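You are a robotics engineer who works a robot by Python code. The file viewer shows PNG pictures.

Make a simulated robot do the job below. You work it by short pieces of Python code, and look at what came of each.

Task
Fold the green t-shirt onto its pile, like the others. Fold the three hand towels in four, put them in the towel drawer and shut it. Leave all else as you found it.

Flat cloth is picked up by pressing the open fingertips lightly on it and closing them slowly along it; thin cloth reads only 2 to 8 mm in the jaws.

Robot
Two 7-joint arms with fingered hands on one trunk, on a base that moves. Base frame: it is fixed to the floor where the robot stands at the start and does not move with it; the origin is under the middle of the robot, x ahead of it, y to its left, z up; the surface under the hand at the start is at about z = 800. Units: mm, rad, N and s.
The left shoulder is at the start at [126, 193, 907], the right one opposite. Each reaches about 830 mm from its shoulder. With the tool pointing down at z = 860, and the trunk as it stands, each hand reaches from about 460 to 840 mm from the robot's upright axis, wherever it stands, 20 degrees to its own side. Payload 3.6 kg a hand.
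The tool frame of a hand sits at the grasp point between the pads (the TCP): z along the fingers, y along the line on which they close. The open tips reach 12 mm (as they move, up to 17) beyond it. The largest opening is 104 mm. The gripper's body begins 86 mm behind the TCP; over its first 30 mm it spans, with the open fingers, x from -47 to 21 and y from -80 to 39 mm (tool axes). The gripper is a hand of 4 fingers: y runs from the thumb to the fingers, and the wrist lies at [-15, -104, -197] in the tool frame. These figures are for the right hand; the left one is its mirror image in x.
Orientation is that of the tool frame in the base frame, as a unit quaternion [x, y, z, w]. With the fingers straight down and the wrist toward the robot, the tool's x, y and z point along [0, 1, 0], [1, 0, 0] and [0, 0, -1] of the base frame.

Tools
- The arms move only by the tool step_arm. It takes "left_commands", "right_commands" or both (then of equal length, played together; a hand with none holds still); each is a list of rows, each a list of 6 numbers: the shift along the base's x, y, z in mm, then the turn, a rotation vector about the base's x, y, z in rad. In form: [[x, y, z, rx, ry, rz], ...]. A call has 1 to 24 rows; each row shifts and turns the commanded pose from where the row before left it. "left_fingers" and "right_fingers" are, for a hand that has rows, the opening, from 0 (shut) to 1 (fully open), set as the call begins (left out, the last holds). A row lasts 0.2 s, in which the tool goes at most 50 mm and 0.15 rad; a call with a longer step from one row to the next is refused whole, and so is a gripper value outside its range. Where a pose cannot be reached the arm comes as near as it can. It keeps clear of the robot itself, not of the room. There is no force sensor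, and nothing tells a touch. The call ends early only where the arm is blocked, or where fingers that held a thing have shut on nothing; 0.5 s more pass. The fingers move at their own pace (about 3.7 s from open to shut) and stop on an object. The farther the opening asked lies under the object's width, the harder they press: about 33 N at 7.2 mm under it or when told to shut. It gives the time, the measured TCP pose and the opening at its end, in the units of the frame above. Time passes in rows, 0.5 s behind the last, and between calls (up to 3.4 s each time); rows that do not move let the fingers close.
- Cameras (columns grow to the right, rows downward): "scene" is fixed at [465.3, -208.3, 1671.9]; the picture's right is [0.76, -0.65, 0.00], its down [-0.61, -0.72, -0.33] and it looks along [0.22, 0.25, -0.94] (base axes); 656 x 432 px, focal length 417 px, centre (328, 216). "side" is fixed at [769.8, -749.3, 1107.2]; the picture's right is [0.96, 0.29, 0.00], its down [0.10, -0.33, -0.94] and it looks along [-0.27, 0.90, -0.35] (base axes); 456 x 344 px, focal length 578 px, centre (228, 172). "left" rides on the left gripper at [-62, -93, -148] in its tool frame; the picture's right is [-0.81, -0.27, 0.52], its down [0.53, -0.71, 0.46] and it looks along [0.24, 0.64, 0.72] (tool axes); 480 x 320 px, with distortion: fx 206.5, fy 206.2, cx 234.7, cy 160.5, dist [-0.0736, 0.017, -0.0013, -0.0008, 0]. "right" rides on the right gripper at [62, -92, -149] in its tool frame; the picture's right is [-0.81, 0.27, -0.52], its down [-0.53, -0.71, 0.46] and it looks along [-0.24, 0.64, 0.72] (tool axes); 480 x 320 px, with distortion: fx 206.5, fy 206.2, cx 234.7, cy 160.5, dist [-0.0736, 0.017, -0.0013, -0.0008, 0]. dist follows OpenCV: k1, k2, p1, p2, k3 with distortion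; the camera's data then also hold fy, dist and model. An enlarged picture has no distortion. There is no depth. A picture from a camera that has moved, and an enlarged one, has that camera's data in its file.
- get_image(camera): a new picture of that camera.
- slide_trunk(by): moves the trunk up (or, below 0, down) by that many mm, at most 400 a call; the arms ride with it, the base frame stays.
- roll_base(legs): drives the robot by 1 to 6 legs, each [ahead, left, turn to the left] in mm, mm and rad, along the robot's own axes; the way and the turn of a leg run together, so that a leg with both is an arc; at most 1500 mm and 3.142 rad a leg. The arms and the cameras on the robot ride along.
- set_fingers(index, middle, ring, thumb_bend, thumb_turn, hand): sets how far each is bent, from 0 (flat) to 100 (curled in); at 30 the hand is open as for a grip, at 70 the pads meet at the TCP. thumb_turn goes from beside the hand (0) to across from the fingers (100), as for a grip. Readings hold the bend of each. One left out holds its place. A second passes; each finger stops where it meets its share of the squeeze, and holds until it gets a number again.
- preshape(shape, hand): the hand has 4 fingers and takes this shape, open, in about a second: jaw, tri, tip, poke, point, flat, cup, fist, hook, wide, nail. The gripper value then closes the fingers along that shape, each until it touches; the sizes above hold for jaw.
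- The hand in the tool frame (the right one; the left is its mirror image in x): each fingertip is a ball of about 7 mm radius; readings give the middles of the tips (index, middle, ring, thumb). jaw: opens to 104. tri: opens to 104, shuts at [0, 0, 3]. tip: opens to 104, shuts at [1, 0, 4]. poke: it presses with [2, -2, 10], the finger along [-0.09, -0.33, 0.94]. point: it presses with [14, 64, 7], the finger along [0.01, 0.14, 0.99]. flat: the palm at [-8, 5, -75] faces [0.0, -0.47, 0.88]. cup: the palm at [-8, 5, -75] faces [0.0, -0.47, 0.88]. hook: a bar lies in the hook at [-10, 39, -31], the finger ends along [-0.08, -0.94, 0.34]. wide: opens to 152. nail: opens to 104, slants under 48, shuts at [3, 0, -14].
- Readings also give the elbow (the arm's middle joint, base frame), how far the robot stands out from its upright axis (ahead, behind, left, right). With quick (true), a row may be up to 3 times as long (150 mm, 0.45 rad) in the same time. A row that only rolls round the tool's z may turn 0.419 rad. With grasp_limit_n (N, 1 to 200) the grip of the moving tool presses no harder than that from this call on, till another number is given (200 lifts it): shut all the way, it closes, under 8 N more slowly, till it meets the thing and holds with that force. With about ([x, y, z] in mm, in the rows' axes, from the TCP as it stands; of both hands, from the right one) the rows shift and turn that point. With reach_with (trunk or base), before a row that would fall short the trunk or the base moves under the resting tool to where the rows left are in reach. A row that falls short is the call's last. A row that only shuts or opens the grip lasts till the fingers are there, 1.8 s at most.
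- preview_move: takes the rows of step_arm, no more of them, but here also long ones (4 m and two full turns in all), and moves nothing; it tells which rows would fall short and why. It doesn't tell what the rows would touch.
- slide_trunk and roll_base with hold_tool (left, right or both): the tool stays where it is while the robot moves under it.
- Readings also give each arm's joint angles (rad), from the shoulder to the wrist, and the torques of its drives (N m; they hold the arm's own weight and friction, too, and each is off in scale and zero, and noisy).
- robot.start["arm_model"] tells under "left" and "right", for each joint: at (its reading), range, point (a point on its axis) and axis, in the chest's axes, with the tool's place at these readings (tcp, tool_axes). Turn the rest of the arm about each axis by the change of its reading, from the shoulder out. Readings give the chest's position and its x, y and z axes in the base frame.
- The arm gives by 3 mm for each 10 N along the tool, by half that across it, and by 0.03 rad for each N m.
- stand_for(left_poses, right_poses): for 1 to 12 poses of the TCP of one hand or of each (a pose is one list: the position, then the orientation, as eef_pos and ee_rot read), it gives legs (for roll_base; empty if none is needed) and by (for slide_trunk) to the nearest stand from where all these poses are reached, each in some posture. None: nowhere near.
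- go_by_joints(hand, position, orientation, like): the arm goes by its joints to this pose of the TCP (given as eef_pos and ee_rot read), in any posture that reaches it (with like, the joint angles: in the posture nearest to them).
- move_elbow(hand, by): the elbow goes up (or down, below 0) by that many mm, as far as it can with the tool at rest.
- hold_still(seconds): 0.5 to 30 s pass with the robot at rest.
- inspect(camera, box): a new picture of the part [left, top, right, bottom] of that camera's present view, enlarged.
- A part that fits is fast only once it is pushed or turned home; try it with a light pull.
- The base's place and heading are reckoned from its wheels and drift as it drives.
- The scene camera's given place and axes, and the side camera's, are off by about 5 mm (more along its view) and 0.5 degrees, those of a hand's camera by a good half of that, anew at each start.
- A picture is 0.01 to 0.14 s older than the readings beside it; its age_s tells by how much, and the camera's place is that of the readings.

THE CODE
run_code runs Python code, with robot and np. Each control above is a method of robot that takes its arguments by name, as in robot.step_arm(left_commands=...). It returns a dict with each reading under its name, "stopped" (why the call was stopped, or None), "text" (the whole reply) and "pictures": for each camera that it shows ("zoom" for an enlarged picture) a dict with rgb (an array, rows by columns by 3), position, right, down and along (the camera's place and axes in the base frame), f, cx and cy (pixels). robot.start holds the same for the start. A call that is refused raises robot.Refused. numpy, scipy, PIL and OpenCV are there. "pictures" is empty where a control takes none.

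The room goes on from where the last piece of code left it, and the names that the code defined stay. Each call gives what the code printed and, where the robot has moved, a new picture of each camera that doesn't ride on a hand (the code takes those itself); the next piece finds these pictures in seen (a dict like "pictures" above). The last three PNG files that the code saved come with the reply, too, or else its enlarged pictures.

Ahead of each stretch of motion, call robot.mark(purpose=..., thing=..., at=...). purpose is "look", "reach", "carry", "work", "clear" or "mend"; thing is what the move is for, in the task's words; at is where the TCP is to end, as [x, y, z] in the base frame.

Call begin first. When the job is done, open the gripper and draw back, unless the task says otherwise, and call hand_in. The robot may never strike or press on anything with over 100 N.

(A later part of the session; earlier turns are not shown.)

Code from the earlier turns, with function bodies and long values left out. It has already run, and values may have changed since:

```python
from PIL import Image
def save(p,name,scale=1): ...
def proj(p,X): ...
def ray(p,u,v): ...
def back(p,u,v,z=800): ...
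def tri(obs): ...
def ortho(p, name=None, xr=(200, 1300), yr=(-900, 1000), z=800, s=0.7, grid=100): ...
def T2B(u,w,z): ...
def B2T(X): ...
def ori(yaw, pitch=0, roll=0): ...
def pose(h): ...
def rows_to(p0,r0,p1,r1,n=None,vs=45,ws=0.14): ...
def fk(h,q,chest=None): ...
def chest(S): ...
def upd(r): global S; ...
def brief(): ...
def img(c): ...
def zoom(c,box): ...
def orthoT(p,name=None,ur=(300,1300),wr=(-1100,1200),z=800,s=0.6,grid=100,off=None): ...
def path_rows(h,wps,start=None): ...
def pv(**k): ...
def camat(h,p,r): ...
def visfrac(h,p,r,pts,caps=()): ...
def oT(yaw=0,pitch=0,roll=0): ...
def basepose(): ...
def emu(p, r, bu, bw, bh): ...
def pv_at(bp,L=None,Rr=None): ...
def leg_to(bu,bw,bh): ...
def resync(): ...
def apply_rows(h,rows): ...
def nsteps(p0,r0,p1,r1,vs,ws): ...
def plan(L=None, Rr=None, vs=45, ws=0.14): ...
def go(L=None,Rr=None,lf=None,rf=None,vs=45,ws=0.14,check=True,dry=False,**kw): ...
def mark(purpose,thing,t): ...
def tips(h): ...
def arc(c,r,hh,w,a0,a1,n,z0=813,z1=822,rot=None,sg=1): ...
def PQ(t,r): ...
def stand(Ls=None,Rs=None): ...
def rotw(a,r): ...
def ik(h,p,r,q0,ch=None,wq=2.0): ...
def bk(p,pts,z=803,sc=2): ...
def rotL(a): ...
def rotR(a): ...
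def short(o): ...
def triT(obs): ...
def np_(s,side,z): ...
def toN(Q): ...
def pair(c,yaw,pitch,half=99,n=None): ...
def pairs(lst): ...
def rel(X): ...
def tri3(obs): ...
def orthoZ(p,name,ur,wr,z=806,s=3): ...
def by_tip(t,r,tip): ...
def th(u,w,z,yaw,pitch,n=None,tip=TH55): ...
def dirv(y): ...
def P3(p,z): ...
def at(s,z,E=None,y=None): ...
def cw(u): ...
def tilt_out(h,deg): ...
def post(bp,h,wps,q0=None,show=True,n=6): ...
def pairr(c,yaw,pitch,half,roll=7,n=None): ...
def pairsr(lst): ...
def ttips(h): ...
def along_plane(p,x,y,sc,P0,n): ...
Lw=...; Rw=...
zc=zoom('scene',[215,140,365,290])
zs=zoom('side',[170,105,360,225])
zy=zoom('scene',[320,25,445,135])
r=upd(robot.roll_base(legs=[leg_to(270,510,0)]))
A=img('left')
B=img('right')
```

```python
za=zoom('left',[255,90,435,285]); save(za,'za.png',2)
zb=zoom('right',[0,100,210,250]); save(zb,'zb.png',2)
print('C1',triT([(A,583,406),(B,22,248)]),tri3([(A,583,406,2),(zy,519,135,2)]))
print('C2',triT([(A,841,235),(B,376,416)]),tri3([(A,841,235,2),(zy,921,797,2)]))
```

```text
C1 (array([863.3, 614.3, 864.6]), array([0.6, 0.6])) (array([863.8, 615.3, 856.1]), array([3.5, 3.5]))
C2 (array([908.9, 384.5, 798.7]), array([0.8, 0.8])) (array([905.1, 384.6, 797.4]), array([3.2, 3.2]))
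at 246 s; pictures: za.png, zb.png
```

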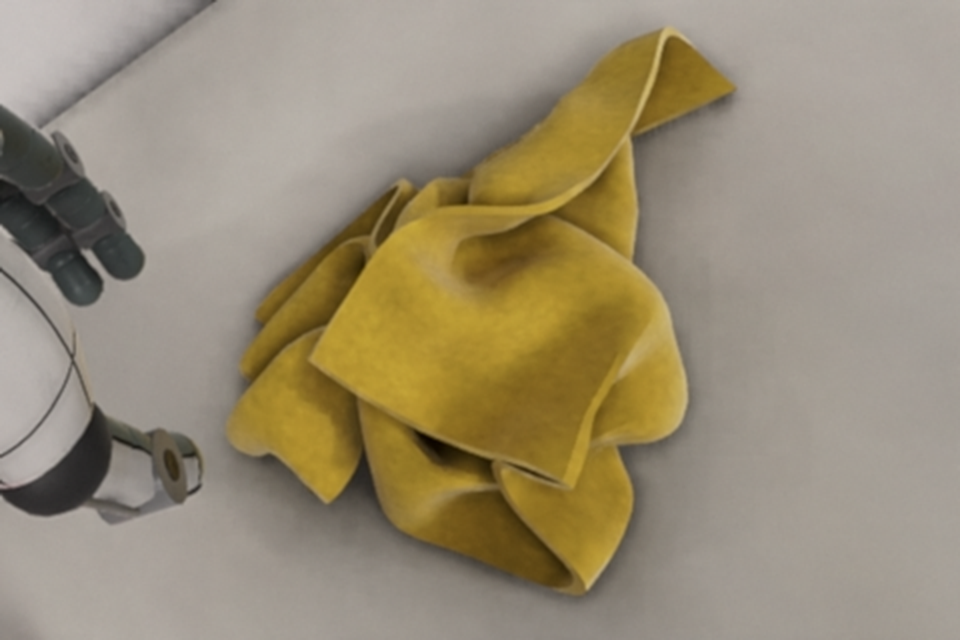

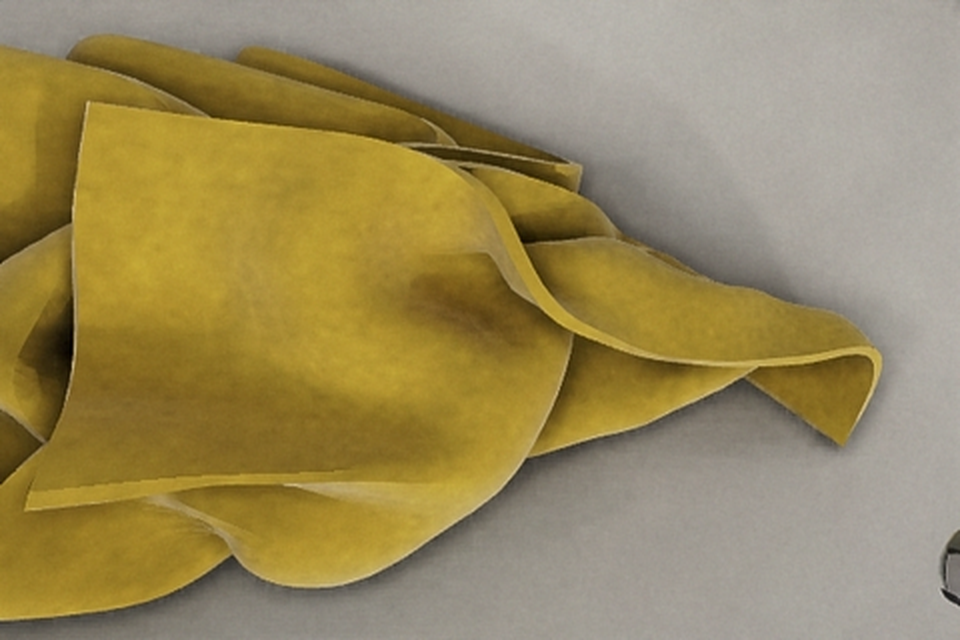

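```python
def projT(p,X,sc=2):
    X=np.atleast_2d(X); out=[]
    for x in X:
        d=T2B(*x)-np.array(p['position']); z=d@np.array(p['along'])
        out.append([(p['cx']+p['f']*(d@np.array(p['right']))/z)*sc,(p['cy']+p['f']*(d@np.array(p['down']))/z)*sc])
    return np.array(out)
def dpoly(pt,poly):
    poly=np.array(poly,float);a=poly[:-1];b=poly[1:];t=np.clip(((pt-a)*(b-a)).sum(1)/((b-a)**2).sum(1),0,1)
    return np.min(np.linalg.norm(a+t[:,None]*(b-a)-pt,axis=1))
def curve(p0,pts,others,zr=(797,900)):
    res=[]
    for x,y in pts:
        zs_=np.arange(*zr,1.0); X=np.array([B2T(back(p0,x/2,y/2,z)) for z in zs_])
        e=sum(np.array([dpoly(q,poly) for q in projT(p,X-np.array(off))])**2 for p,poly,off in others)
        i=np.argmin(e); ok=zs_[e<e[i]+25]; res.append(X[i]); print(np.round(X[i]),'err %.1f'%np.sqrt(e[i]),'z range',ok.min(),ok.max())
    return np.array(res)
ea=[(735,90),(712,63),(690,42),(668,32),(658,60),(648,95),(630,135),(605,165),(575,192),(540,208),(500,212),(460,212),(420,218),(390,235),(365,270),(340,312),(310,360)]
eb=[(843,445),(862,412),(876,380),(876,355),(850,350),(800,360),(740,365),(680,360),(620,348),(570,322),(535,285),(505,225),(475,180),(430,152),(370,138),(290,127),(200,115),(88,102)]
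ey=[(921,797),(975,765),(1005,730),(1010,690),(985,660),(930,640),(860,605),(790,560),(735,490),(708,430),(712,360),(722,305),(700,255),(660,215),(590,180),(519,135)]
o1=np.array([863.3,614.3,864.6])-bk(zy,[(519,135)],864.6)[0]; o2=np.array([908.9,384.5,800])-bk(zy,[(921,797)],800)[0]; print(o1,o2)
E=curve(za,ea,[(zb,eb,(0,0,0)),(zy,ey,(o1+o2)/2)])
print('length',np.linalg.norm(np.diff(E,axis=0),axis=1).sum())
print('long edge at C2',triT([(za,637,134),(zb,747,378)]), 'ridge end',triT([(za,570,487),(zb,27,508)]))
print('fold tips',triT([(za,403,181),(zb,581,165)]))
```

```text
[7.  6.9 0. ] [8.5 1.9 0. ]
[907. 386. 801.] err 4.2 z range 800.0 802.0
[921. 386. 809.] err 1.2 z range 808.0 810.0
[932. 388. 818.] err 2.4 z range 817.0 819.0
[936. 396. 829.] err 1.8 z range 828.0 839.0
[922. 413. 836.] err 0.7 z range 834.0 838.0
[908. 428. 837.] err 0.7 z range 834.0 839.0
[895. 447. 838.] err 1.7 z range 835.0 841.0
[890. 462. 836.] err 0.5 z range 830.0 845.0
[881. 482. 845.] err 0.1 z range 834.0 863.0
[882. 497. 847.] err 1.8 z range 840.0 853.0
[886. 512. 854.] err 2.7 z range 852.0 856.0
[893. 525. 859.] err 3.0 z range 857.0 861.0
[897. 541. 865.] err 3.1 z range 856.0 892.0
[901. 555. 858.] err 2.3 z range 851.0 864.0
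[889. 574. 863.] err 1.3 z range 860.0 867.0
[878. 593. 861.] err 1.9 z range 857.0 865.0
[866. 616. 860.] err 1.1 z range 856.0 862.0
length 303.05345912822713
long edge at C2 (array([907.4, 433.2, 812.8]), array([0.9, 0.9])) ridge end (array([782.6, 556.1, 845.4]), array([0.4, 0.4]))
fold tips (array([947.2, 529.9, 820.6]), array([0.5, 0.5]))
at 246 s; pictures: none, as the robot has not moved
```

```python
off=(o1+o2)/2
print('fold1');_=curve(za,[(250,385),(280,350),(305,333),(322,328)],[(zb,[(0,46),(50,57),(110,72),(160,92),(208,116)],(0,0,0)),(zy,[(440,75),(465,68),(495,80),(530,105),(560,140),(575,168)],off)])
print('fold2');_=curve(za,[(270,320),(310,270),(345,242),(366,237)],[(zb,[(68,55),(100,35),(200,58),(300,85),(400,108),(435,122),(455,142)],(0,0,0)),(zy,[(535,103),(560,97),(620,150),(690,210),(740,252),(748,275)],off)])
print('long edge');_=curve(za,[(312,362),(360,396),(420,430),(490,460),(535,475),(568,487)],[(zb,[(88,102),(78,170),(73,250),(73,380),(50,440),(27,505)],(0,0,0)),(zy,[(519,135),(480,195),(450,245),(425,300),(400,340),(370,362),(343,388)],off)])
```

```text
fold1
[880. 652. 836.] err 4.3 z range 830.0 841.0
[893. 632. 826.] err 8.0 z range 813.0 839.0
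[880. 612. 857.] err 8.1 z range 846.0 862.0
[881. 605. 851.] err 1.6 z range 849.0 888.0
fold2
[924. 633. 802.] err 0.2 z range 797.0 812.0
[942. 599. 797.] err 2.7 z range 797.0 803.0
[928. 574. 828.] err 2.9 z range 824.0 834.0
[924. 563. 828.] err 6.3 z range 827.0 831.0
long edge
[864. 615. 861.] err 4.7 z range 860.0 862.0
[846. 605. 846.] err 2.7 z range 845.0 848.0
[826. 591. 832.] err 4.0 z range 830.0 834.0
[804. 574. 832.] err 3.0 z range 831.0 834.0
[792. 563. 841.] err 1.7 z range 840.0 842.0
[783. 557. 846.] err 5.1 z range 845.0 847.0
at 246 s; pictures: none, as the robot has not moved
```

```python
def back_off(p,r,d): return tuple(np.array(p,float)-d*B2T(r.apply([0,0,1])))
gL=((875,573,857),oT(30,-35)); gR=((937,404,824),oT(0,0,30))
Lw=[(back_off(*gL,60),gL[1])]; Rw=[(back_off(*gR,60),gR[1])]
bp=basepose(); post(bp,'left',Lw+[gL]); post(bp,'right',Rw+[gR]); print(Lw[0][0],Rw[0][0])
if go(Lw+[gL],Rw+[gR],dry=True):
    mark('reach','yellow hand towel',gL[0])
    go(Lw,Rw,lf=0.3,rf=0.35); brief()
    A2=img('left'); save(A2,'l.png',2); B2=img('right'); save(B2,'r.png',2)
```

```text
l [905. 590. 906.] res 0.0 q [ 2.05  0.23 -1.27  0.81  1.29 -1.7   1.07] marg 0.31 elbz 1092
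   l [875 573 857] res 0.0 q [ 1.94  0.3  -1.29  1.05  1.27 -1.66  1.22] marg 0.35 elbz 1058
   r [937. 374. 876.] res 0.0 q [ 1.81  0.79 -1.31  1.47  1.28 -0.78  0.86] marg 1.04 elbz 1042
   r [937 404 824] res 0.0 q [ 1.74  0.71 -1.34  1.42  1.16 -0.69  0.94] marg 1.09 elbz 1017
(np.float64(904.8039058935292), np.float64(590.2072930905314), np.float64(906.1491226573395)) (np.float64(937.0), np.float64(374.0), np.float64(875.9615242270663))
8 ['every row is in reach']
left at [904.6 590.8 906.3] err [-0.2  0.6  0.2] ang 0.2 open 28.8
right at [937.2 374.2 876.1] err [0.2 0.2 0.1] ang 0.2 open 35.5
left T [904.6 590.8 906.3] B [1049.5, 256.8, 906.3] open 28.8 q [ 2.05  0.24 -1.28  0.83  1.3  -1.7   1.08] elb [ 662.  744. 1093.]
right T [937.2 374.2 876.1] B [1008.3, 41.6, 876.1] open 35.5 q [ 1.8   0.79 -1.28  1.47  1.27 -0.79  0.86] elb [ 587.  110. 1039.]
base [426.7, 381.9, -0.334] chest [485.7, 362.0, 1119.9] [0.8011, -0.2751, -0.5316] trunk [-342.0, 195.0] out [720.0, 280.0, 310.0, 470.0] clock 248.0
at 248 s; pictures: scene, side, l.png, r.png
```

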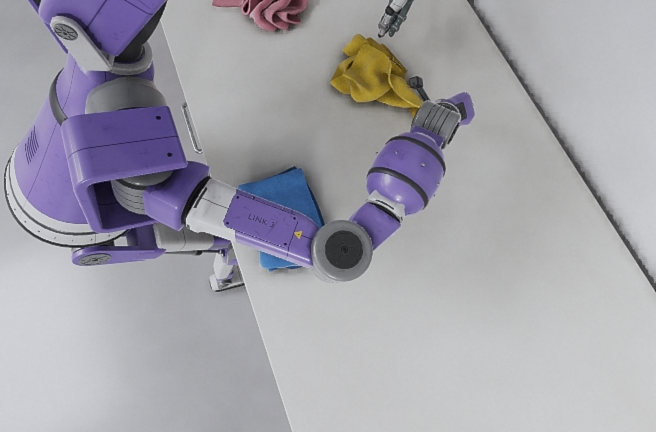

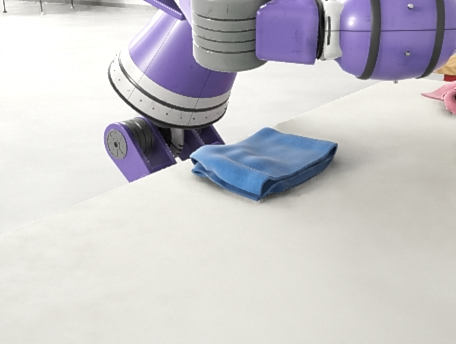

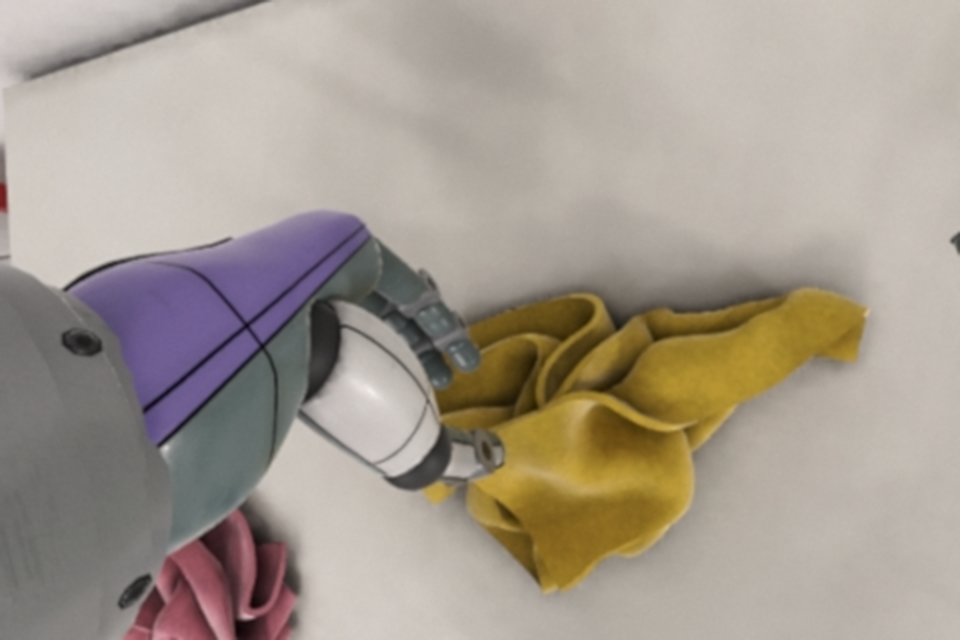

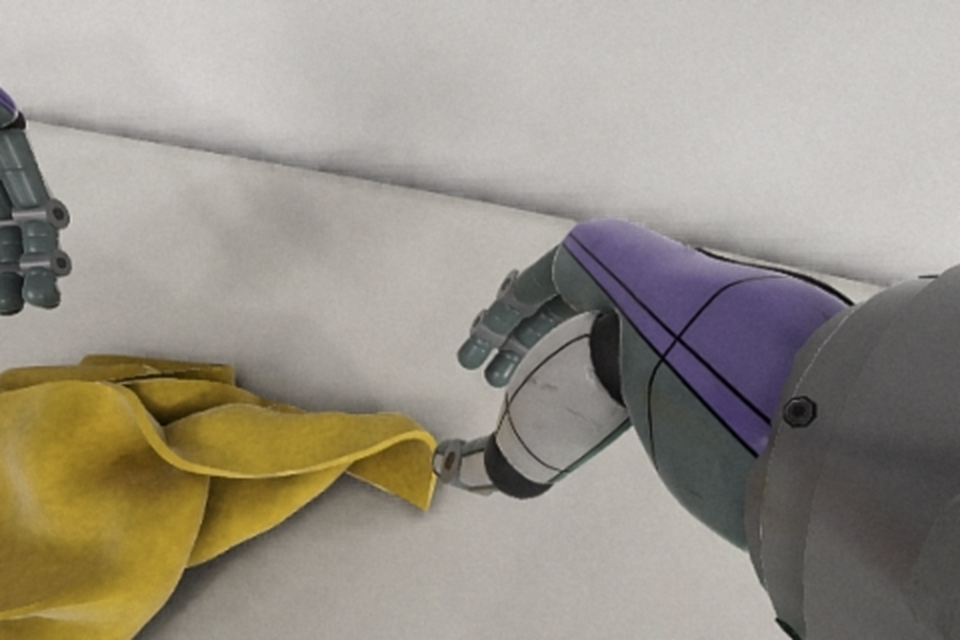

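```python
from PIL import ImageDraw
def draw(p,name,pts,sc=2,col=None):
    im=Image.fromarray(np.asarray(p['rgb']).astype('uint8')); im=im.resize((im.width*sc,im.height*sc),Image.LANCZOS); d=ImageDraw.Draw(im)
    for k,(X,c) in enumerate(pts):
        x,y=projT(p,X,sc)[0]; d.ellipse([x-5,y-5,x+5,y+5],outline=c,width=2)
    im.save(name)
def tips_at(h,g): return np.array([np.array(g[0])+B2T(g[1].apply(t)) for t in ttips(h)])
za2=zoom('left',[200,130,350,260]); zb2=zoom('right',[140,170,270,280])
tl=tips_at('left',gL); tr=tips_at('right',gR); print(tl.round(),tr.round())
draw(za2,'za.png',[(x,'red') for x in tl]+[(x,'blue') for x in E])
draw(zb2,'zb.png',[(x,'red') for x in tr]+[(x,'blue') for x in E])
print(B2T(np.array(za2['position'])))
```

```text
[[892. 575. 841.]
 [883. 591. 841.]
 [878. 608. 843.]
 [857. 564. 868.]] [[962. 411. 824.]
 [962. 397. 815.]
 [963. 380. 811.]
 [911. 405. 821.]]
[ 943.61320434  541.79320833 1080.8       ]
at 248 s; pictures: za.png, zb.png
```

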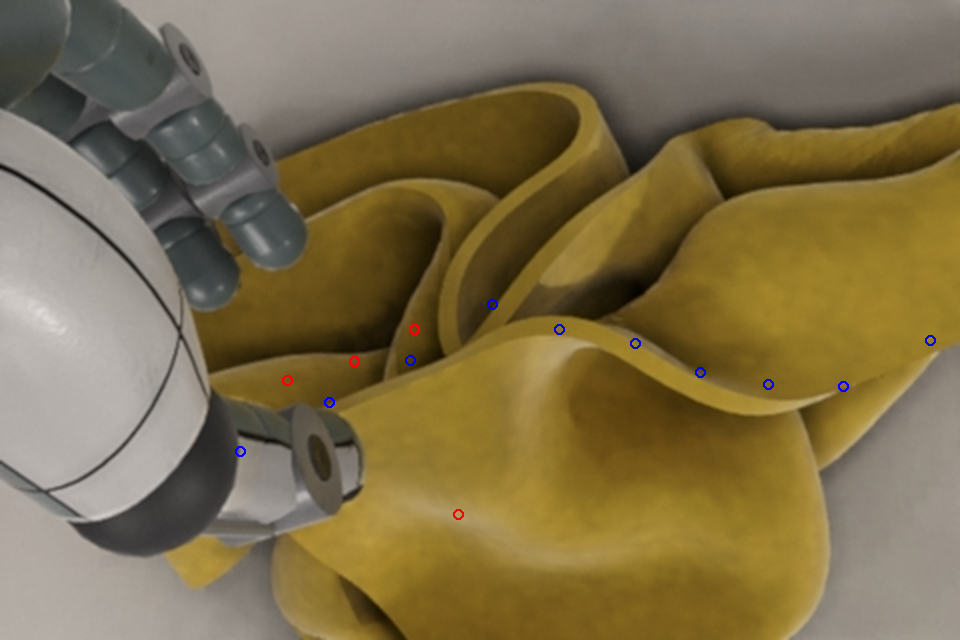

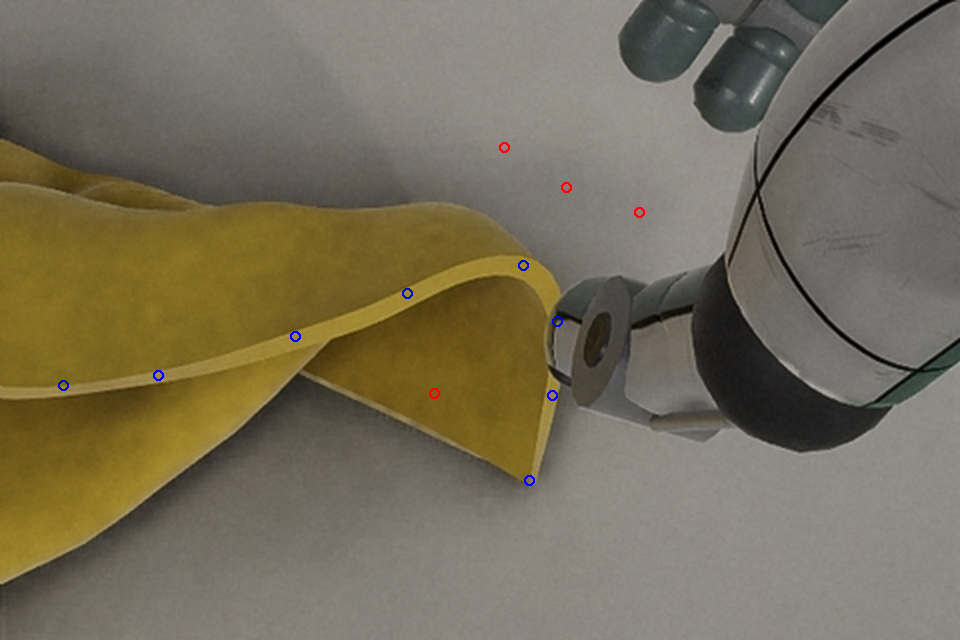

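```python
ea2=[(300,428),(340,410),(390,385),(450,358),(490,335),(520,320),(560,316),(610,328),(660,358),(710,395),(760,410),(810,400),(880,375),(940,350)]
print('edge');E2=curve(za,ea[7:],[(za2,ea2,(0,0,0))],zr=(820,885))
print('fold1');_=curve(za,[(280,350),(305,333),(322,328)],[(za2,[(150,400),(212,375),(280,355),(350,352),(388,350)],(0,0,0))],zr=(800,870))
print('pleat edge');_=curve(za2,[(388,378),(400,335),(425,280),(443,230),(430,190)],[(zb,[(380,140),(400,143),(440,147),(455,142),(435,122),(400,108),(300,85)],(0,0,0)),(za,[(345,242),(368,237),(366,268)],(0,0,0))],zr=(800,870))
print('pleat2');_=curve(za2,[(448,345),(450,280),(490,225),(560,165),(590,115)],[(zb,[(405,145),(450,150),(500,155),(560,162),(580,166)],(0,0,0)),(za,[(372,255),(375,235),(390,205),(405,183)],(0,0,0))],zr=(800,870))
print('pleat3');_=curve(za2,[(485,335),(530,270),(600,205),(680,140)],[(zb,[(440,160),(480,168),(540,182),(590,205),(620,235)],(0,0,0)),(za,[(395,228),(410,200),(435,181),(470,178)],(0,0,0))],zr=(800,870))
```

```text
edge
[888. 464. 840.] err 1.2 z range 839.0 842.0
[881. 482. 845.] err 1.4 z range 844.0 847.0
[878. 499. 854.] err 0.3 z range 853.0 855.0
[884. 513. 858.] err 0.5 z range 857.0 859.0
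[893. 525. 859.] err 0.7 z range 858.0 860.0
[899. 541. 861.] err 0.6 z range 860.0 862.0
[896. 556. 867.] err 1.1 z range 866.0 869.0
[887. 574. 868.] err 0.1 z range 867.0 869.0
[876. 593. 865.] err 0.5 z range 864.0 866.0
[870. 617. 849.] err 53.5 z range 848.0 850.0
fold1
[881. 627. 852.] err 0.2 z range 850.0 853.0
[884. 613. 847.] err 0.2 z range 846.0 849.0
[885. 605. 842.] err 0.5 z range 840.0 843.0
pleat edge
[887. 578. 869.] err 31.9 z range 869.0 869.0
[896. 575. 869.] err 15.6 z range 869.0 869.0
[907. 570. 861.] err 1.2 z range 842.0 863.0
[915. 568. 832.] err 3.3 z range 830.0 848.0
[925. 571. 832.] err 1.9 z range 830.0 834.0
pleat2
[894. 565. 867.] err 34.5 z range 865.0 868.0
[905. 566. 847.] err 4.1 z range 845.0 849.0
[917. 556. 840.] err 2.1 z range 838.0 842.0
[931. 539. 836.] err 1.1 z range 834.0 838.0
[942. 532. 825.] err 2.3 z range 823.0 828.0
pleat3
[896. 557. 866.] err 39.2 z range 865.0 867.0
[908. 547. 852.] err 3.2 z range 850.0 853.0
[921. 531. 841.] err 2.3 z range 839.0 843.0
[935. 510. 815.] err 0.3 z range 812.0 818.0
at 248 s; pictures: none, as the robot has not moved
```

```python
gL=((872,579,863),oT(30,-35))
go([(back_off(*gL,25),gL[1],2),gL+(3,)],[(back_off(*gR,25),gR[1],2),gR+(3,)])
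A3=img('left'); save(A3,'l0.png',2)
go([gL+(8,)],[gR+(8,)],lf=0,rf=0)
print(ttips('left'),ttips('right'))
za=zoom('left',[180,150,330,280]); save(za,'za.png',2); zb=zoom('right',[140,150,300,280]); save(zb,'zb.png',2)
```

```text
left at [871.2 578.9 863.1] err [-0.8 -0.1  0.1] ang 0.2 open 28.8
right at [936.9 404.4 824.7] err [-0.1  0.4  0.7] ang 0.2 open 35.8
left at [871.4 578.9 863.4] err [-0.6 -0.1  0.4] ang 0.2 open 0.0
right at [936.9 404.1 824.8] err [-0.1  0.1  0.8] ang 0.2 open 0.0
[[-7.   4.3  4.7]
 [ 6.8  5.   4. ]
 [27.4 -0.9  0.2]
 [-1.5 -5.1  3.5]] [[  6.7   3.    4.5]
 [-11.    1.2   4.6]
 [-28.2  -0.1   1.1]
 [ -1.  -10.2   3.8]]
at 253 s; pictures: scene, side, l0.png, za.png, zb.png
```

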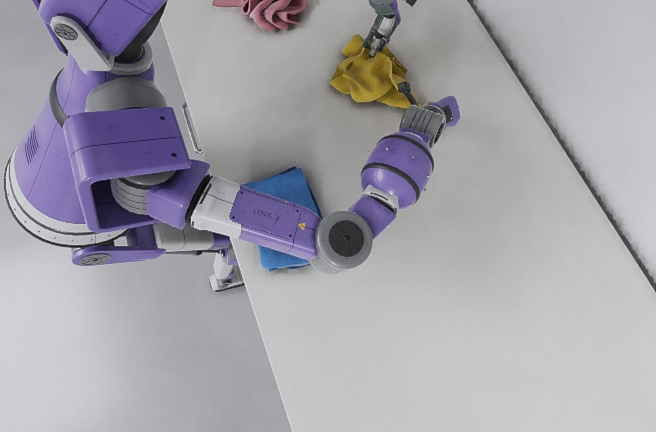

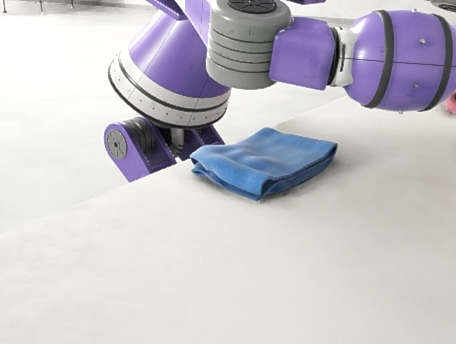

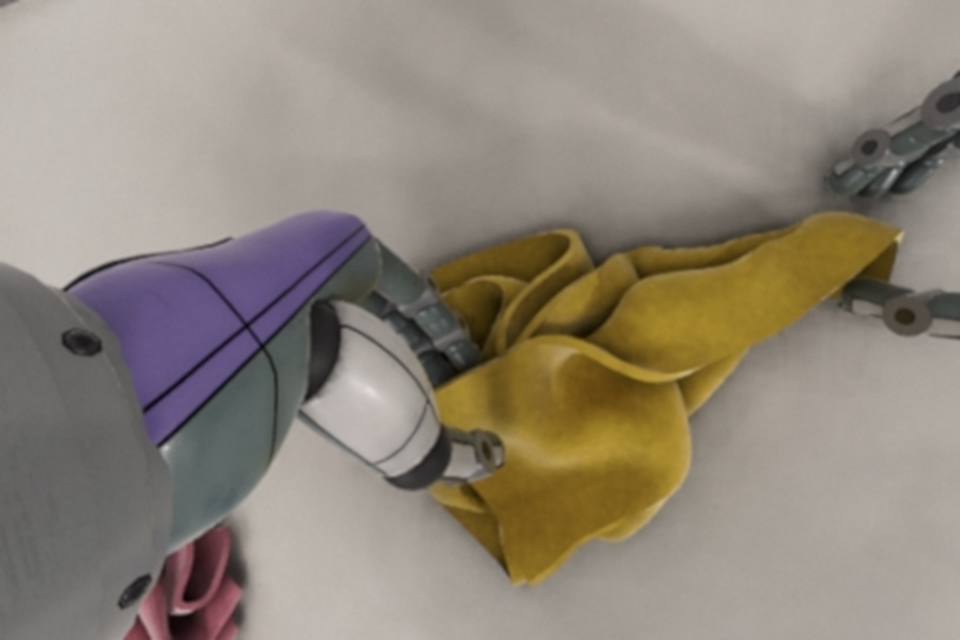

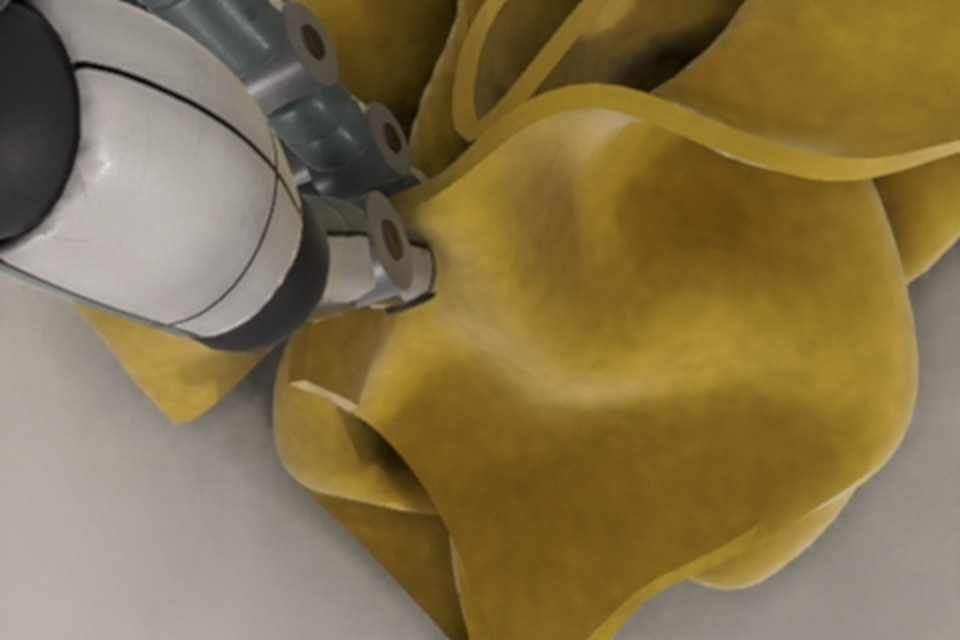

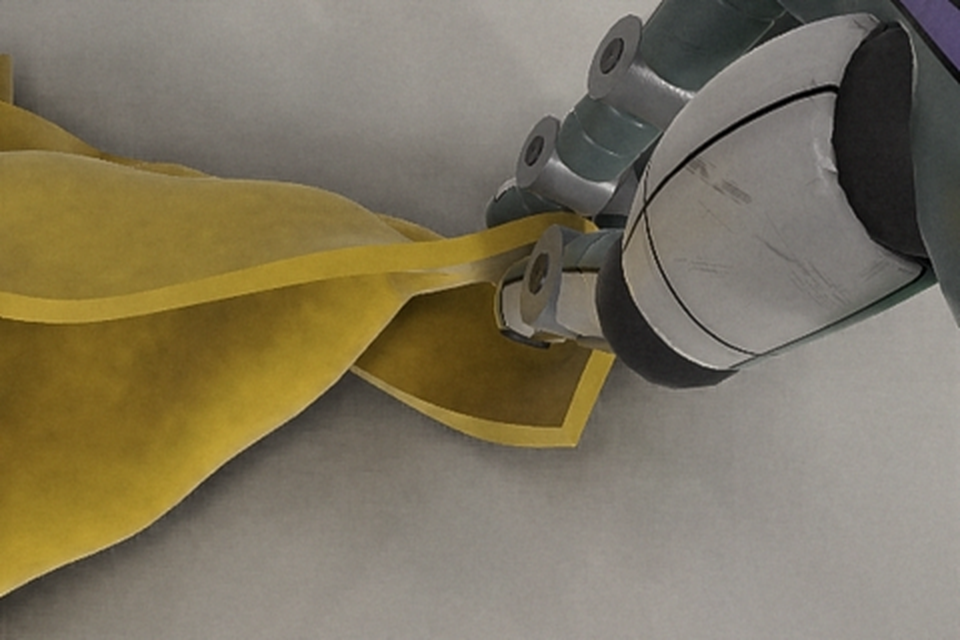

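```python
def pairq(c,yaw,pitch,half,rl=0,rr=0,n=None):
    l=np.array([-np.sin(np.radians(yaw)),np.cos(np.radians(yaw)),0]);c=np.array(c,float);ex=(n,) if n else ()
    return (tuple(c+half*l),oT(yaw,pitch,-rl))+ex,(tuple(c-half*l),oT(yaw,pitch,rr))+ex
def pairsq(lst):
    P_=[pairq(*x) for x in lst];return [p[0] for p in P_],[p[1] for p in P_]
Lw=[((872,588,915),oT(25,-25),3)];Rw=[((925,398,895),oT(3,0,24),3)]
L2,R2=pairsq([((885,505,1020),12,0,103,4,15,4),((865,520,1160),12,8,104,6,12,4),((850,530,1295),12,15,104,6,10,4)])
Lw+=L2;Rw+=R2
post(bp,'left',Lw);post(bp,'right',Rw)
if go(Lw,Rw,dry=True):
    mark('work','yellow hand towel',(850,530,1295)); go(Lw,Rw); brief()
    print(ttips('left'),ttips('right'))
    A=img('left'); save(A,'l.png',2); B=img('right'); save(B,'r.png',2)
```

```text
l [872 588 915] res 0.0 q [ 2.03  0.4  -1.3   1.3   1.21 -1.71  1.27] marg 0.30 elbz 1085
   l [ 864.  606. 1020.] res 0.0 q [ 2.15  0.61 -1.26  1.78  1.03 -1.66  1.28] marg 0.35 elbz 1123
   l [ 843.  622. 1160.] res 0.0 q [ 2.38  0.62 -1.14  1.76  1.13 -1.79  1.21] marg 0.22 elbz 1187
   l [ 828.  632. 1295.] res 0.0 q [ 2.64  0.52 -1.08  1.52  1.15 -1.87  1.04] marg 0.14 elbz 1258
   r [925 398 895] res 0.0 q [ 1.88  0.75 -1.33  1.54  1.2  -0.91  0.92] marg 0.97 elbz 1055
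   r [ 906.  404. 1020.] res 0.0 q [ 2.15  0.7  -1.28  1.54  1.37 -1.21  0.73] marg 0.79 elbz 1121
   r [ 887.  418. 1160.] res 0.0 q [ 2.39  0.65 -1.21  1.54  1.39 -1.37  0.77] marg 0.58 elbz 1185
   r [ 872.  428. 1295.] res 0.0 q [ 2.63  0.51 -1.15  1.3   1.41 -1.49  0.68] marg 0.34 elbz 1255
15 ['every row is in reach']
left at [ 829.2  632.  1294.9] err [ 0.9  0.3 -0.1] ang 0.2 open 0.0
right at [ 871.6  428.  1295.9] err [-0.  -0.3  0.9] ang 0.4 open 0.0
left T [ 829.2  632.  1294.9] B [992.1, 320.7, 1294.9] open 0.0 q [ 2.65  0.53 -1.1   1.52  1.15 -1.86  1.04] elb [ 591.  832. 1260.]
right T [ 871.6  428.  1295.9] B [964.3, 114.2, 1295.9] open 0.0 q [ 2.64  0.51 -1.16  1.29  1.42 -1.49  0.68] elb [ 601.  184. 1258.]
base [426.7, 381.9, -0.334] chest [486.2, 361.8, 1120.0] [0.8009, -0.275, -0.5319] trunk [-342.0, 195.0] out [630.0, 280.0, 400.0, 400.0] clock 256.4
[[-7.   4.3  4.7]
 [ 6.8  5.   4. ]
 [27.4 -0.9  0.2]
 [-1.9 -6.2  4.7]] [[  7.1   2.    4.3]
 [-11.    1.2   4.6]
 [-28.2  -0.1   1.1]
 [ -1.3  -9.5   4.1]]
at 257 s; pictures: scene, side, l.png, r.png
```

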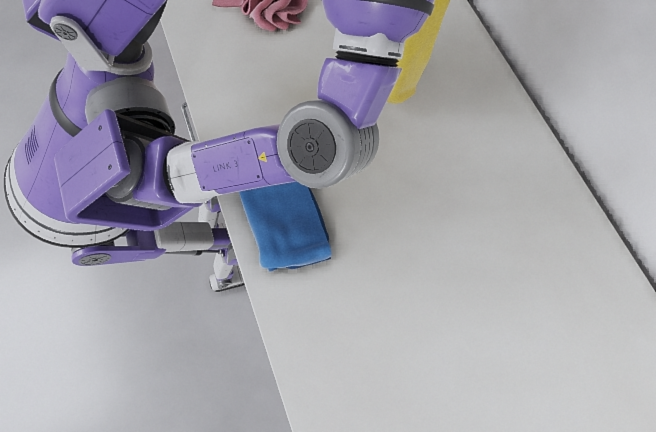

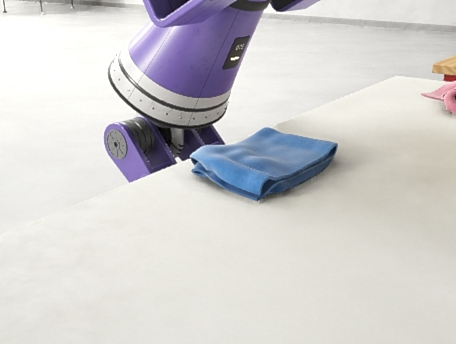

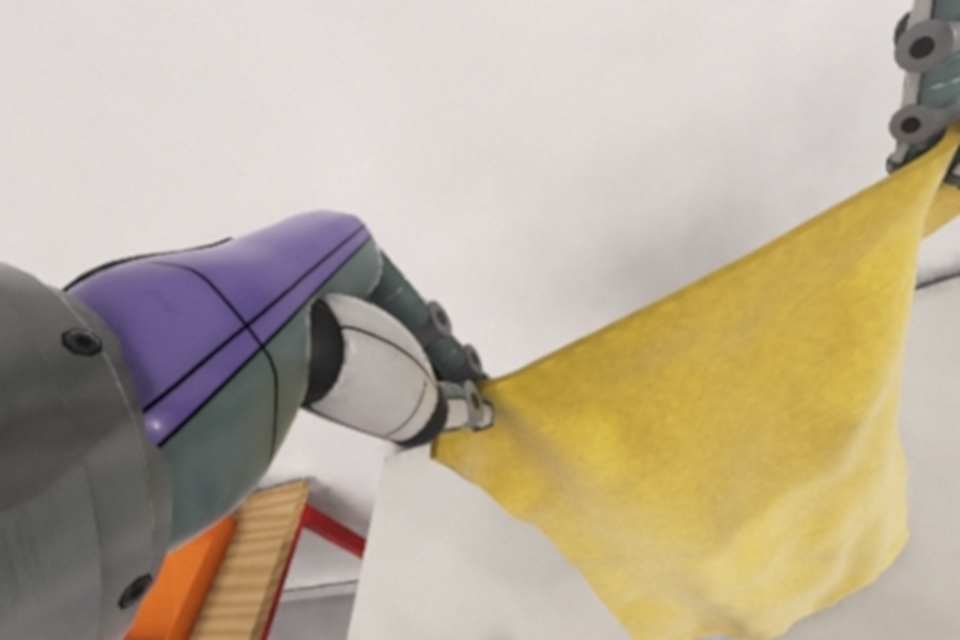

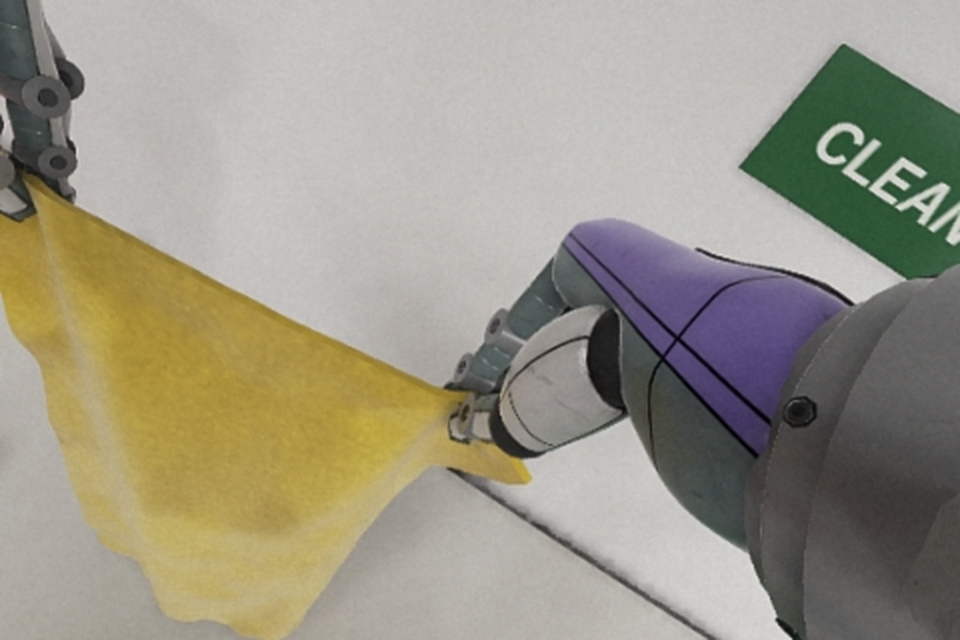

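```python
za=zoom('left',[200,60,480,320]); save(za,'za.png',2); zb=zoom('right',[0,70,290,320]); save(zb,'zb.png',2)
zc=zoom('scene',[340,0,480,120]); save(zc,'zc.png',1)
```

```text
at 261 s; pictures: za.png, zb.png, zc.png
```

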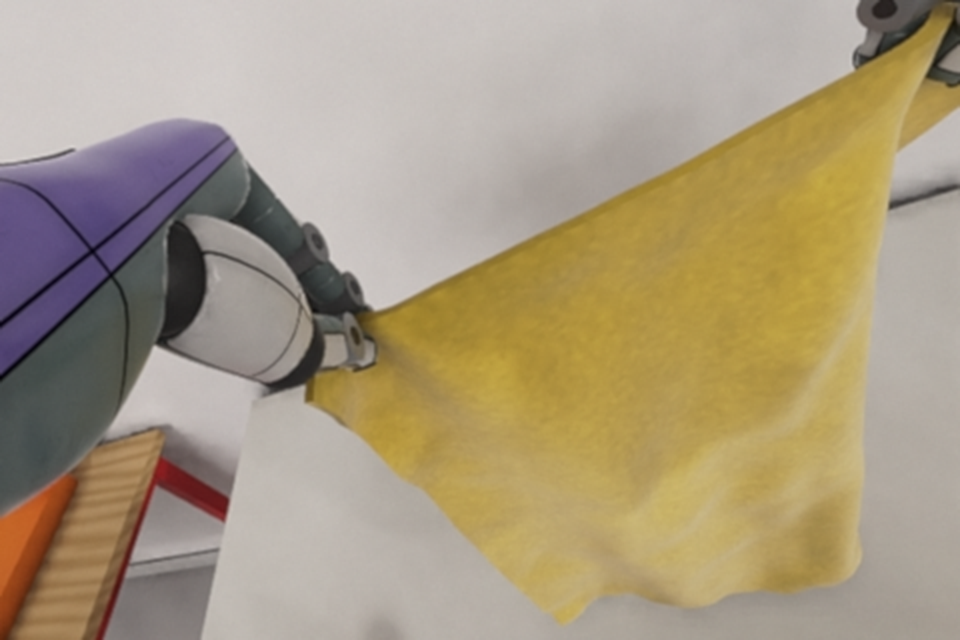

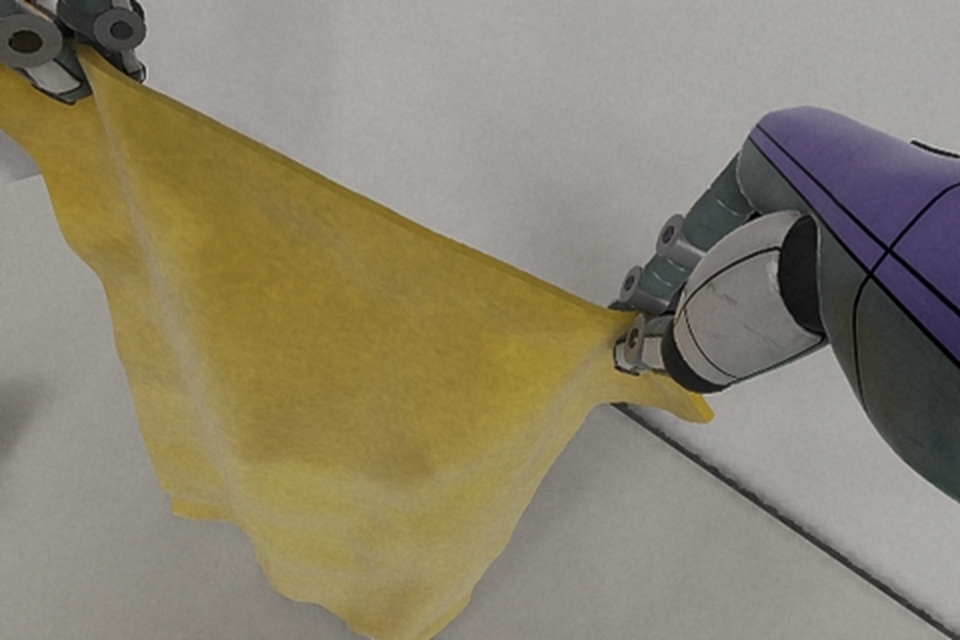

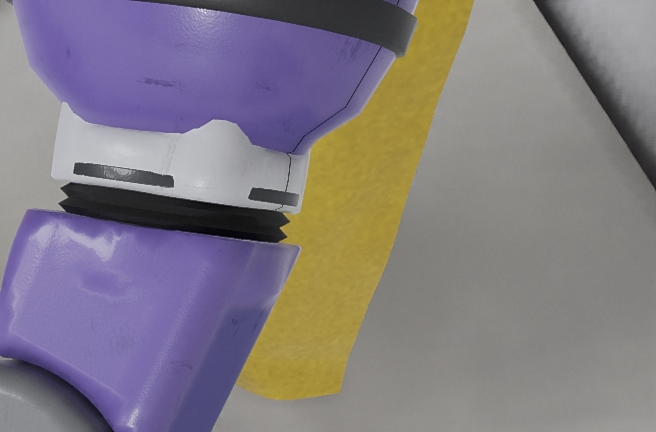

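```python
blc=triT([(za,565,625),(zb,172,515)]);print('BL',blc)
for z in (850,865,880): print(z,'BRcorner',bk(zc,[(342,393),(275,399),(242,388)],z,sc=1)+off,'left cam',bk(za,[(858,565),(820,588),(700,606),(600,596)],z))
print('right top corner',bk(zb,[(712,418)],1290))
```

```text
BL (array([824.2, 655.4, 847.2]), array([4.2, 4.2]))
850 BRcorner [[900.25 406.   850.  ]
 [858.45 417.4  850.  ]
 [842.15 432.6  850.  ]] left cam [[841.7 422.4 850. ]
 [829.6 454.6 850. ]
 [824.8 541.3 850. ]
 [838.2 616.9 850. ]]
865 BRcorner [[893.25 397.9  865.  ]
 [852.25 409.1  865.  ]
 [836.25 424.   865.  ]] left cam [[838.3 426.  865. ]
 [826.5 457.3 865. ]
 [821.8 541.8 865. ]
 [834.8 615.4 865. ]]
880 BRcorner [[886.15 389.8  880.  ]
 [845.95 400.8  880.  ]
 [830.25 415.4  880.  ]] left cam [[834.9 429.6 880. ]
 [823.4 460.1 880. ]
 [818.9 542.3 880. ]
 [831.5 613.9 880. ]]
right top corner [[ 858.5  386.9 1290. ]]
at 261 s; pictures: none, as the robot has not moved
```

```python
def zpath(E0,yaw,pts,half=104,rl=6,rr=10):
    d=np.array([np.cos(np.radians(yaw)),np.sin(np.radians(yaw))])
    return pairsq([((E0[0]+s*d[0],E0[1]+s*d[1],z),yaw,p,half,rl,rr,n) for s,z,p,n in pts])
E0=(797,462);Y=32
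out_=[(-8,1285,15,4),(-22,1257,15,2),(3,1237,15,1),(62,1201,16,2),(132,1143,18,2),(200,1070,22,2),(256,1000,25,2)]
back_=[(205,1003,27,2),(150,990,30,2),(100,960,35,2),(60,920,40,2),(35,882,45,2),(20,848,48,2)]
Lw,Rw=zpath(E0,Y,out_+back_)
bp=basepose(); _,ql=post(bp,'left',Lw); _,qr=post(bp,'right',Rw); print(go(Lw,Rw,dry=True))
d=np.array([np.cos(np.radians(Y)),np.sin(np.radians(Y))]);M=np.array(E0)+115*d
L2,R2=pairsr([((M[0],M[1],900),Y-90,0,68,6),((M[0],M[1],816),Y-90,0,68,6),((M[0]-20,M[1],1000),Y-70,10,68,6)])
post(bp,'left',L2,ql);post(bp,'right',R2,qr)
```

```text
l [ 735.  546. 1285.] res 11.1 q [ 2.97  0.34 -1.42  1.65  1.46 -2.01  1.69] marg 0.00 elbz 1337
   l [ 723.  539. 1257.] res 10.5 q [ 2.97  0.34 -1.44  1.75  1.51 -2.01  1.81] marg 0.00 elbz 1337
   l [ 744.  552. 1237.] res 4.1 q [ 2.94  0.36 -1.49  1.78  1.47 -1.98  1.81] marg 0.02 elbz 1328
   l [ 794.  583. 1201.] res 0.0 q [ 2.85  0.45 -1.58  1.81  1.33 -1.88  1.76] marg 0.12 elbz 1301
   l [ 854.  620. 1143.] res 0.0 q [ 2.72  0.54 -1.69  1.82  1.14 -1.73  1.73] marg 0.24 elbz 1264
   l [ 911.  656. 1070.] res 0.0 q [ 2.58  0.59 -1.83  1.8   0.9  -1.56  1.76] marg 0.39 elbz 1222
   l [ 959.  686. 1000.] res 0.0 q [ 2.44  0.59 -1.92  1.69  0.7  -1.4   1.82] marg 0.53 elbz 1182
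   l [ 916.  659. 1003.] res 0.0 q [ 2.46  0.58 -1.92  1.87  0.68 -1.56  1.93] marg 0.45 elbz 1189
   l [869. 630. 990.] res 0.0 q [ 2.45  0.53 -1.94  2.04  0.64 -1.75  2.08] marg 0.26 elbz 1187
   l [827. 603. 960.] res 0.0 q [ 2.37  0.41 -1.99  2.16  0.56 -1.96  2.26] marg 0.05 elbz 1168
   l [793. 582. 920.] res 0.0 q [ 2.45  0.13 -2.26  2.18  0.7  -2.01  2.64] marg 0.00 elbz 1189
   l [772. 569. 882.] res 0.0 q [ 2.44 -0.14 -2.45  2.12  0.85 -2.01  2.94] marg 0.00 elbz 1181
   l [759. 561. 848.] res 8.2 q [ 2.36 -0.26 -2.53  2.04  0.9  -2.01  3.  ] marg 0.00 elbz 1153
   r [ 845.  370. 1285.] res 0.0 q [ 2.53  0.68 -1.01  1.29  1.68 -1.5   0.25] marg 0.44 elbz 1224
   r [ 833.  362. 1257.] res 0.0 q [ 2.46  0.77 -1.01  1.45  1.69 -1.46  0.29] marg 0.50 elbz 1203
   r [ 855.  375. 1237.] res 0.0 q [ 2.42  0.74 -1.03  1.43  1.66 -1.4   0.28] marg 0.54 elbz 1194
   r [ 905.  407. 1201.] res 0.0 q [ 2.35  0.64 -1.07  1.33  1.59 -1.28  0.23] marg 0.62 elbz 1181
   r [ 964.  444. 1143.] res 0.0 q [ 2.25  0.51 -1.11  1.18  1.51 -1.11  0.15] marg 0.72 elbz 1154
   r [1022.  480. 1070.] res 0.0 q [ 2.12  0.36 -1.13  0.97  1.47 -0.89 -0.  ] marg 0.76 elbz 1117
   r [1069.  509. 1000.] res 0.0 q [ 2.04  0.13 -1.06  0.55  1.57 -0.73 -0.36] marg 0.52 elbz 1093
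   r [1026.  482. 1003.] res 0.0 q [ 1.95  0.42 -1.13  1.09  1.41 -0.69 -0.  ] marg 0.82 elbz 1067
   r [979. 453. 990.] res 0.0 q [ 1.84  0.64 -1.13  1.44  1.28 -0.62  0.19] marg 1.04 elbz 1045
   r [937. 427. 960.] res 0.0 q [ 1.68  0.82 -1.09  1.68  1.13 -0.47  0.3 ] marg 0.83 elbz 1019
   r [903. 406. 920.] res 0.0 q [ 1.46  0.93 -1.03  1.81  0.97 -0.29  0.36] marg 0.71 elbz 992
   r [882. 392. 882.] res 0.0 q [ 1.25  0.96 -0.95  1.82  0.86 -0.1   0.35] marg 0.69 elbz 966
   r [869. 384. 848.] res 0.0 q [ 1.13  0.96 -0.93  1.78  0.82  0.05  0.31] marg 0.73 elbz 951
29 ['left hand would fall short: row 2, 3, 4, 15 (row 2: joint 1, 6 at its end (1 is at the shoulder); short by 15.0 mm and 0.035 rad; another posture of the arm reaches the last pose; with reach_with the robot looks for a place from which the rows are in reach)']
False
   l [952. 559. 900.] res 0.1 q [ 2.39  0.21 -2.4   0.82 -0.2   0.85  2.2 ] marg 0.16 elbz 1168
   l [952. 559. 816.] res 0.0 q [ 2.21  0.18 -2.38  0.72 -0.2   0.78  2.1 ] marg 0.18 elbz 1111
   l [ 916.  577. 1000.] res 0.0 q [ 2.84  0.41 -2.57  1.49 -0.24  0.35  2.6 ] marg 0.00 elbz 1281
   r [837. 487. 900.] res 14.3 q [ 1.21 -0.4  -0.38  1.62 -0.82 -2.01  1.07] marg 0.00 elbz 900
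   r [837. 487. 816.] res 8.2 q [ 1.09 -0.38 -0.39  1.52 -0.8  -1.9   1.21] marg 0.02 elbz 876
   r [ 833.  469. 1000.] res 8.7 q [ 1.31 -0.4  -0.38  1.85 -0.84 -2.01  0.6 ] marg 0.00 elbz 920
at 263 s; pictures: scene, side
```

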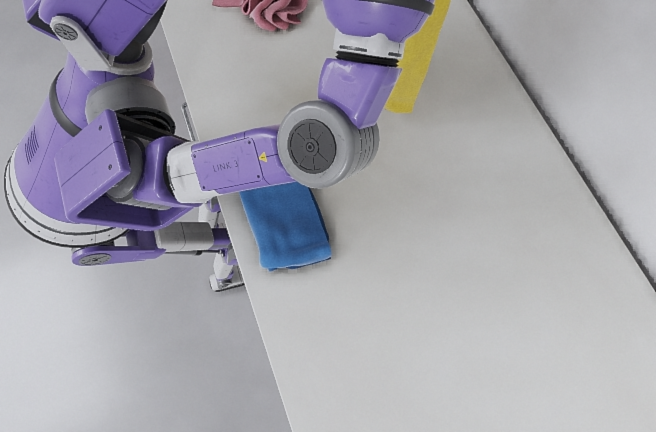

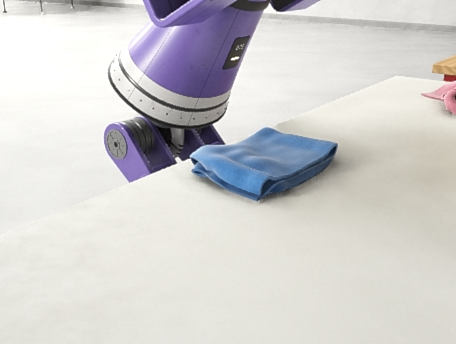

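```python
def summ(bp,Lw,Rw,ql=None,qr=None):
    a,ql=post(bp,'left',Lw,ql,show=False); b,qr=post(bp,'right',Rw,qr,show=False); a=np.array(a);b=np.array(b)
    print('  L res %.1f marg'%a[:,0].max(),np.round(a[:,1],2),'elb min %d'%a[:,2].min()); print('  R res %.1f marg'%b[:,0].max(),np.round(b[:,1],2),'elb min %d'%b[:,2].min())
    return ql,qr
for E0,Y in [((785,520),15),((785,540),20),((800,530),18)]:
    print(E0,Y)
    out_=[(-5,1283,12,4),(-20,1257,12,2),(3,1237,12,1),(62,1201,14,2),(132,1143,16,2),(200,1070,20,2),(256,1000,22,2)]
    back_=[(205,1003,24,2),(150,990,27,2),(100,960,31,2),(60,920,35,2),(35,882,39,2),(20,848,42,2),(12,826,43,2)]
    Lw,Rw=zpath(E0,Y,out_+back_); ql,qr=summ(basepose(),Lw,Rw); print(go(Lw,Rw,dry=True))
    d=np.array([np.cos(np.radians(Y)),np.sin(np.radians(Y))]);M=np.array(E0)+115*d
    L2,R2=pairsr([((M[0],M[1],900),Y-90,0,68,6),((M[0],M[1],816),Y-90,0,68,6),((M[0]-20,M[1],1000),Y-70,10,68,6)])
    for b2 in [(300,740,-20),(310,760,-25)]:
        print(' ',b2); summ(b2,L2,R2,ql,qr)
```

```text
(785, 520) 15
  L res 0.0 marg [0.   0.   0.06 0.2  0.41 0.65 0.84 0.73 0.49 0.28 0.17 0.16 0.2  0.19] elb min 981
  R res 0.0 marg [0.33 0.37 0.42 0.51 0.64 0.78 0.71 0.9  0.82 0.57 0.42 0.37 0.39 0.42] elb min 938
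31 ['every row is in reach']
True
  (300, 740, -20)
  L res 0.1 marg [0.76 0.71 0.61] elb min 1057
  R res 0.1 marg [0.   0.13 0.04] elb min 1027
  (310, 760, -25)
  L res 0.1 marg [0.84 0.86 0.6 ] elb min 1062
  R res 0.1 marg [0.   0.13 0.05] elb min 1016
(785, 540) 20
  L res 0.0 marg [0.   0.   0.05 0.2  0.39 0.63 0.77 0.69 0.44 0.24 0.14 0.13 0.07 0.05] elb min 997
  R res 0.0 marg [0.35 0.4  0.44 0.53 0.65 0.76 0.58 0.81 0.9  0.64 0.49 0.44 0.46 0.48] elb min 918
31 ['every row is in reach']
True
  (300, 740, -20)
  L res 0.1 marg [0.82 0.89 0.54] elb min 1068
  R res 8.3 marg [0.   0.03 0.  ] elb min 875
  (310, 760, -25)
  L res 0.1 marg [0.78 0.83 0.51] elb min 1077
  R res 7.3 marg [0.   0.04 0.  ] elb min 877
(800, 530) 18
  L res 0.0 marg [0.   0.   0.06 0.2  0.41 0.65 0.82 0.73 0.52 0.32 0.2  0.19 0.17 0.15] elb min 987
  R res 0.0 marg [0.35 0.4  0.44 0.53 0.64 0.76 0.56 0.81 0.95 0.68 0.52 0.47 0.48 0.51] elb min 919
31 ['every row is in reach']
True
  (300, 740, -20)
  L res 0.1 marg [0.8  0.72 0.61] elb min 1058
  R res 2.7 marg [0.   0.03 0.  ] elb min 885
  (310, 760, -25)
  L res 0.1 marg [0.84 0.91 0.59] elb min 1064
  R res 0.1 marg [0.   0.14 0.05] elb min 1002
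at 263 s; pictures: scene, side
```

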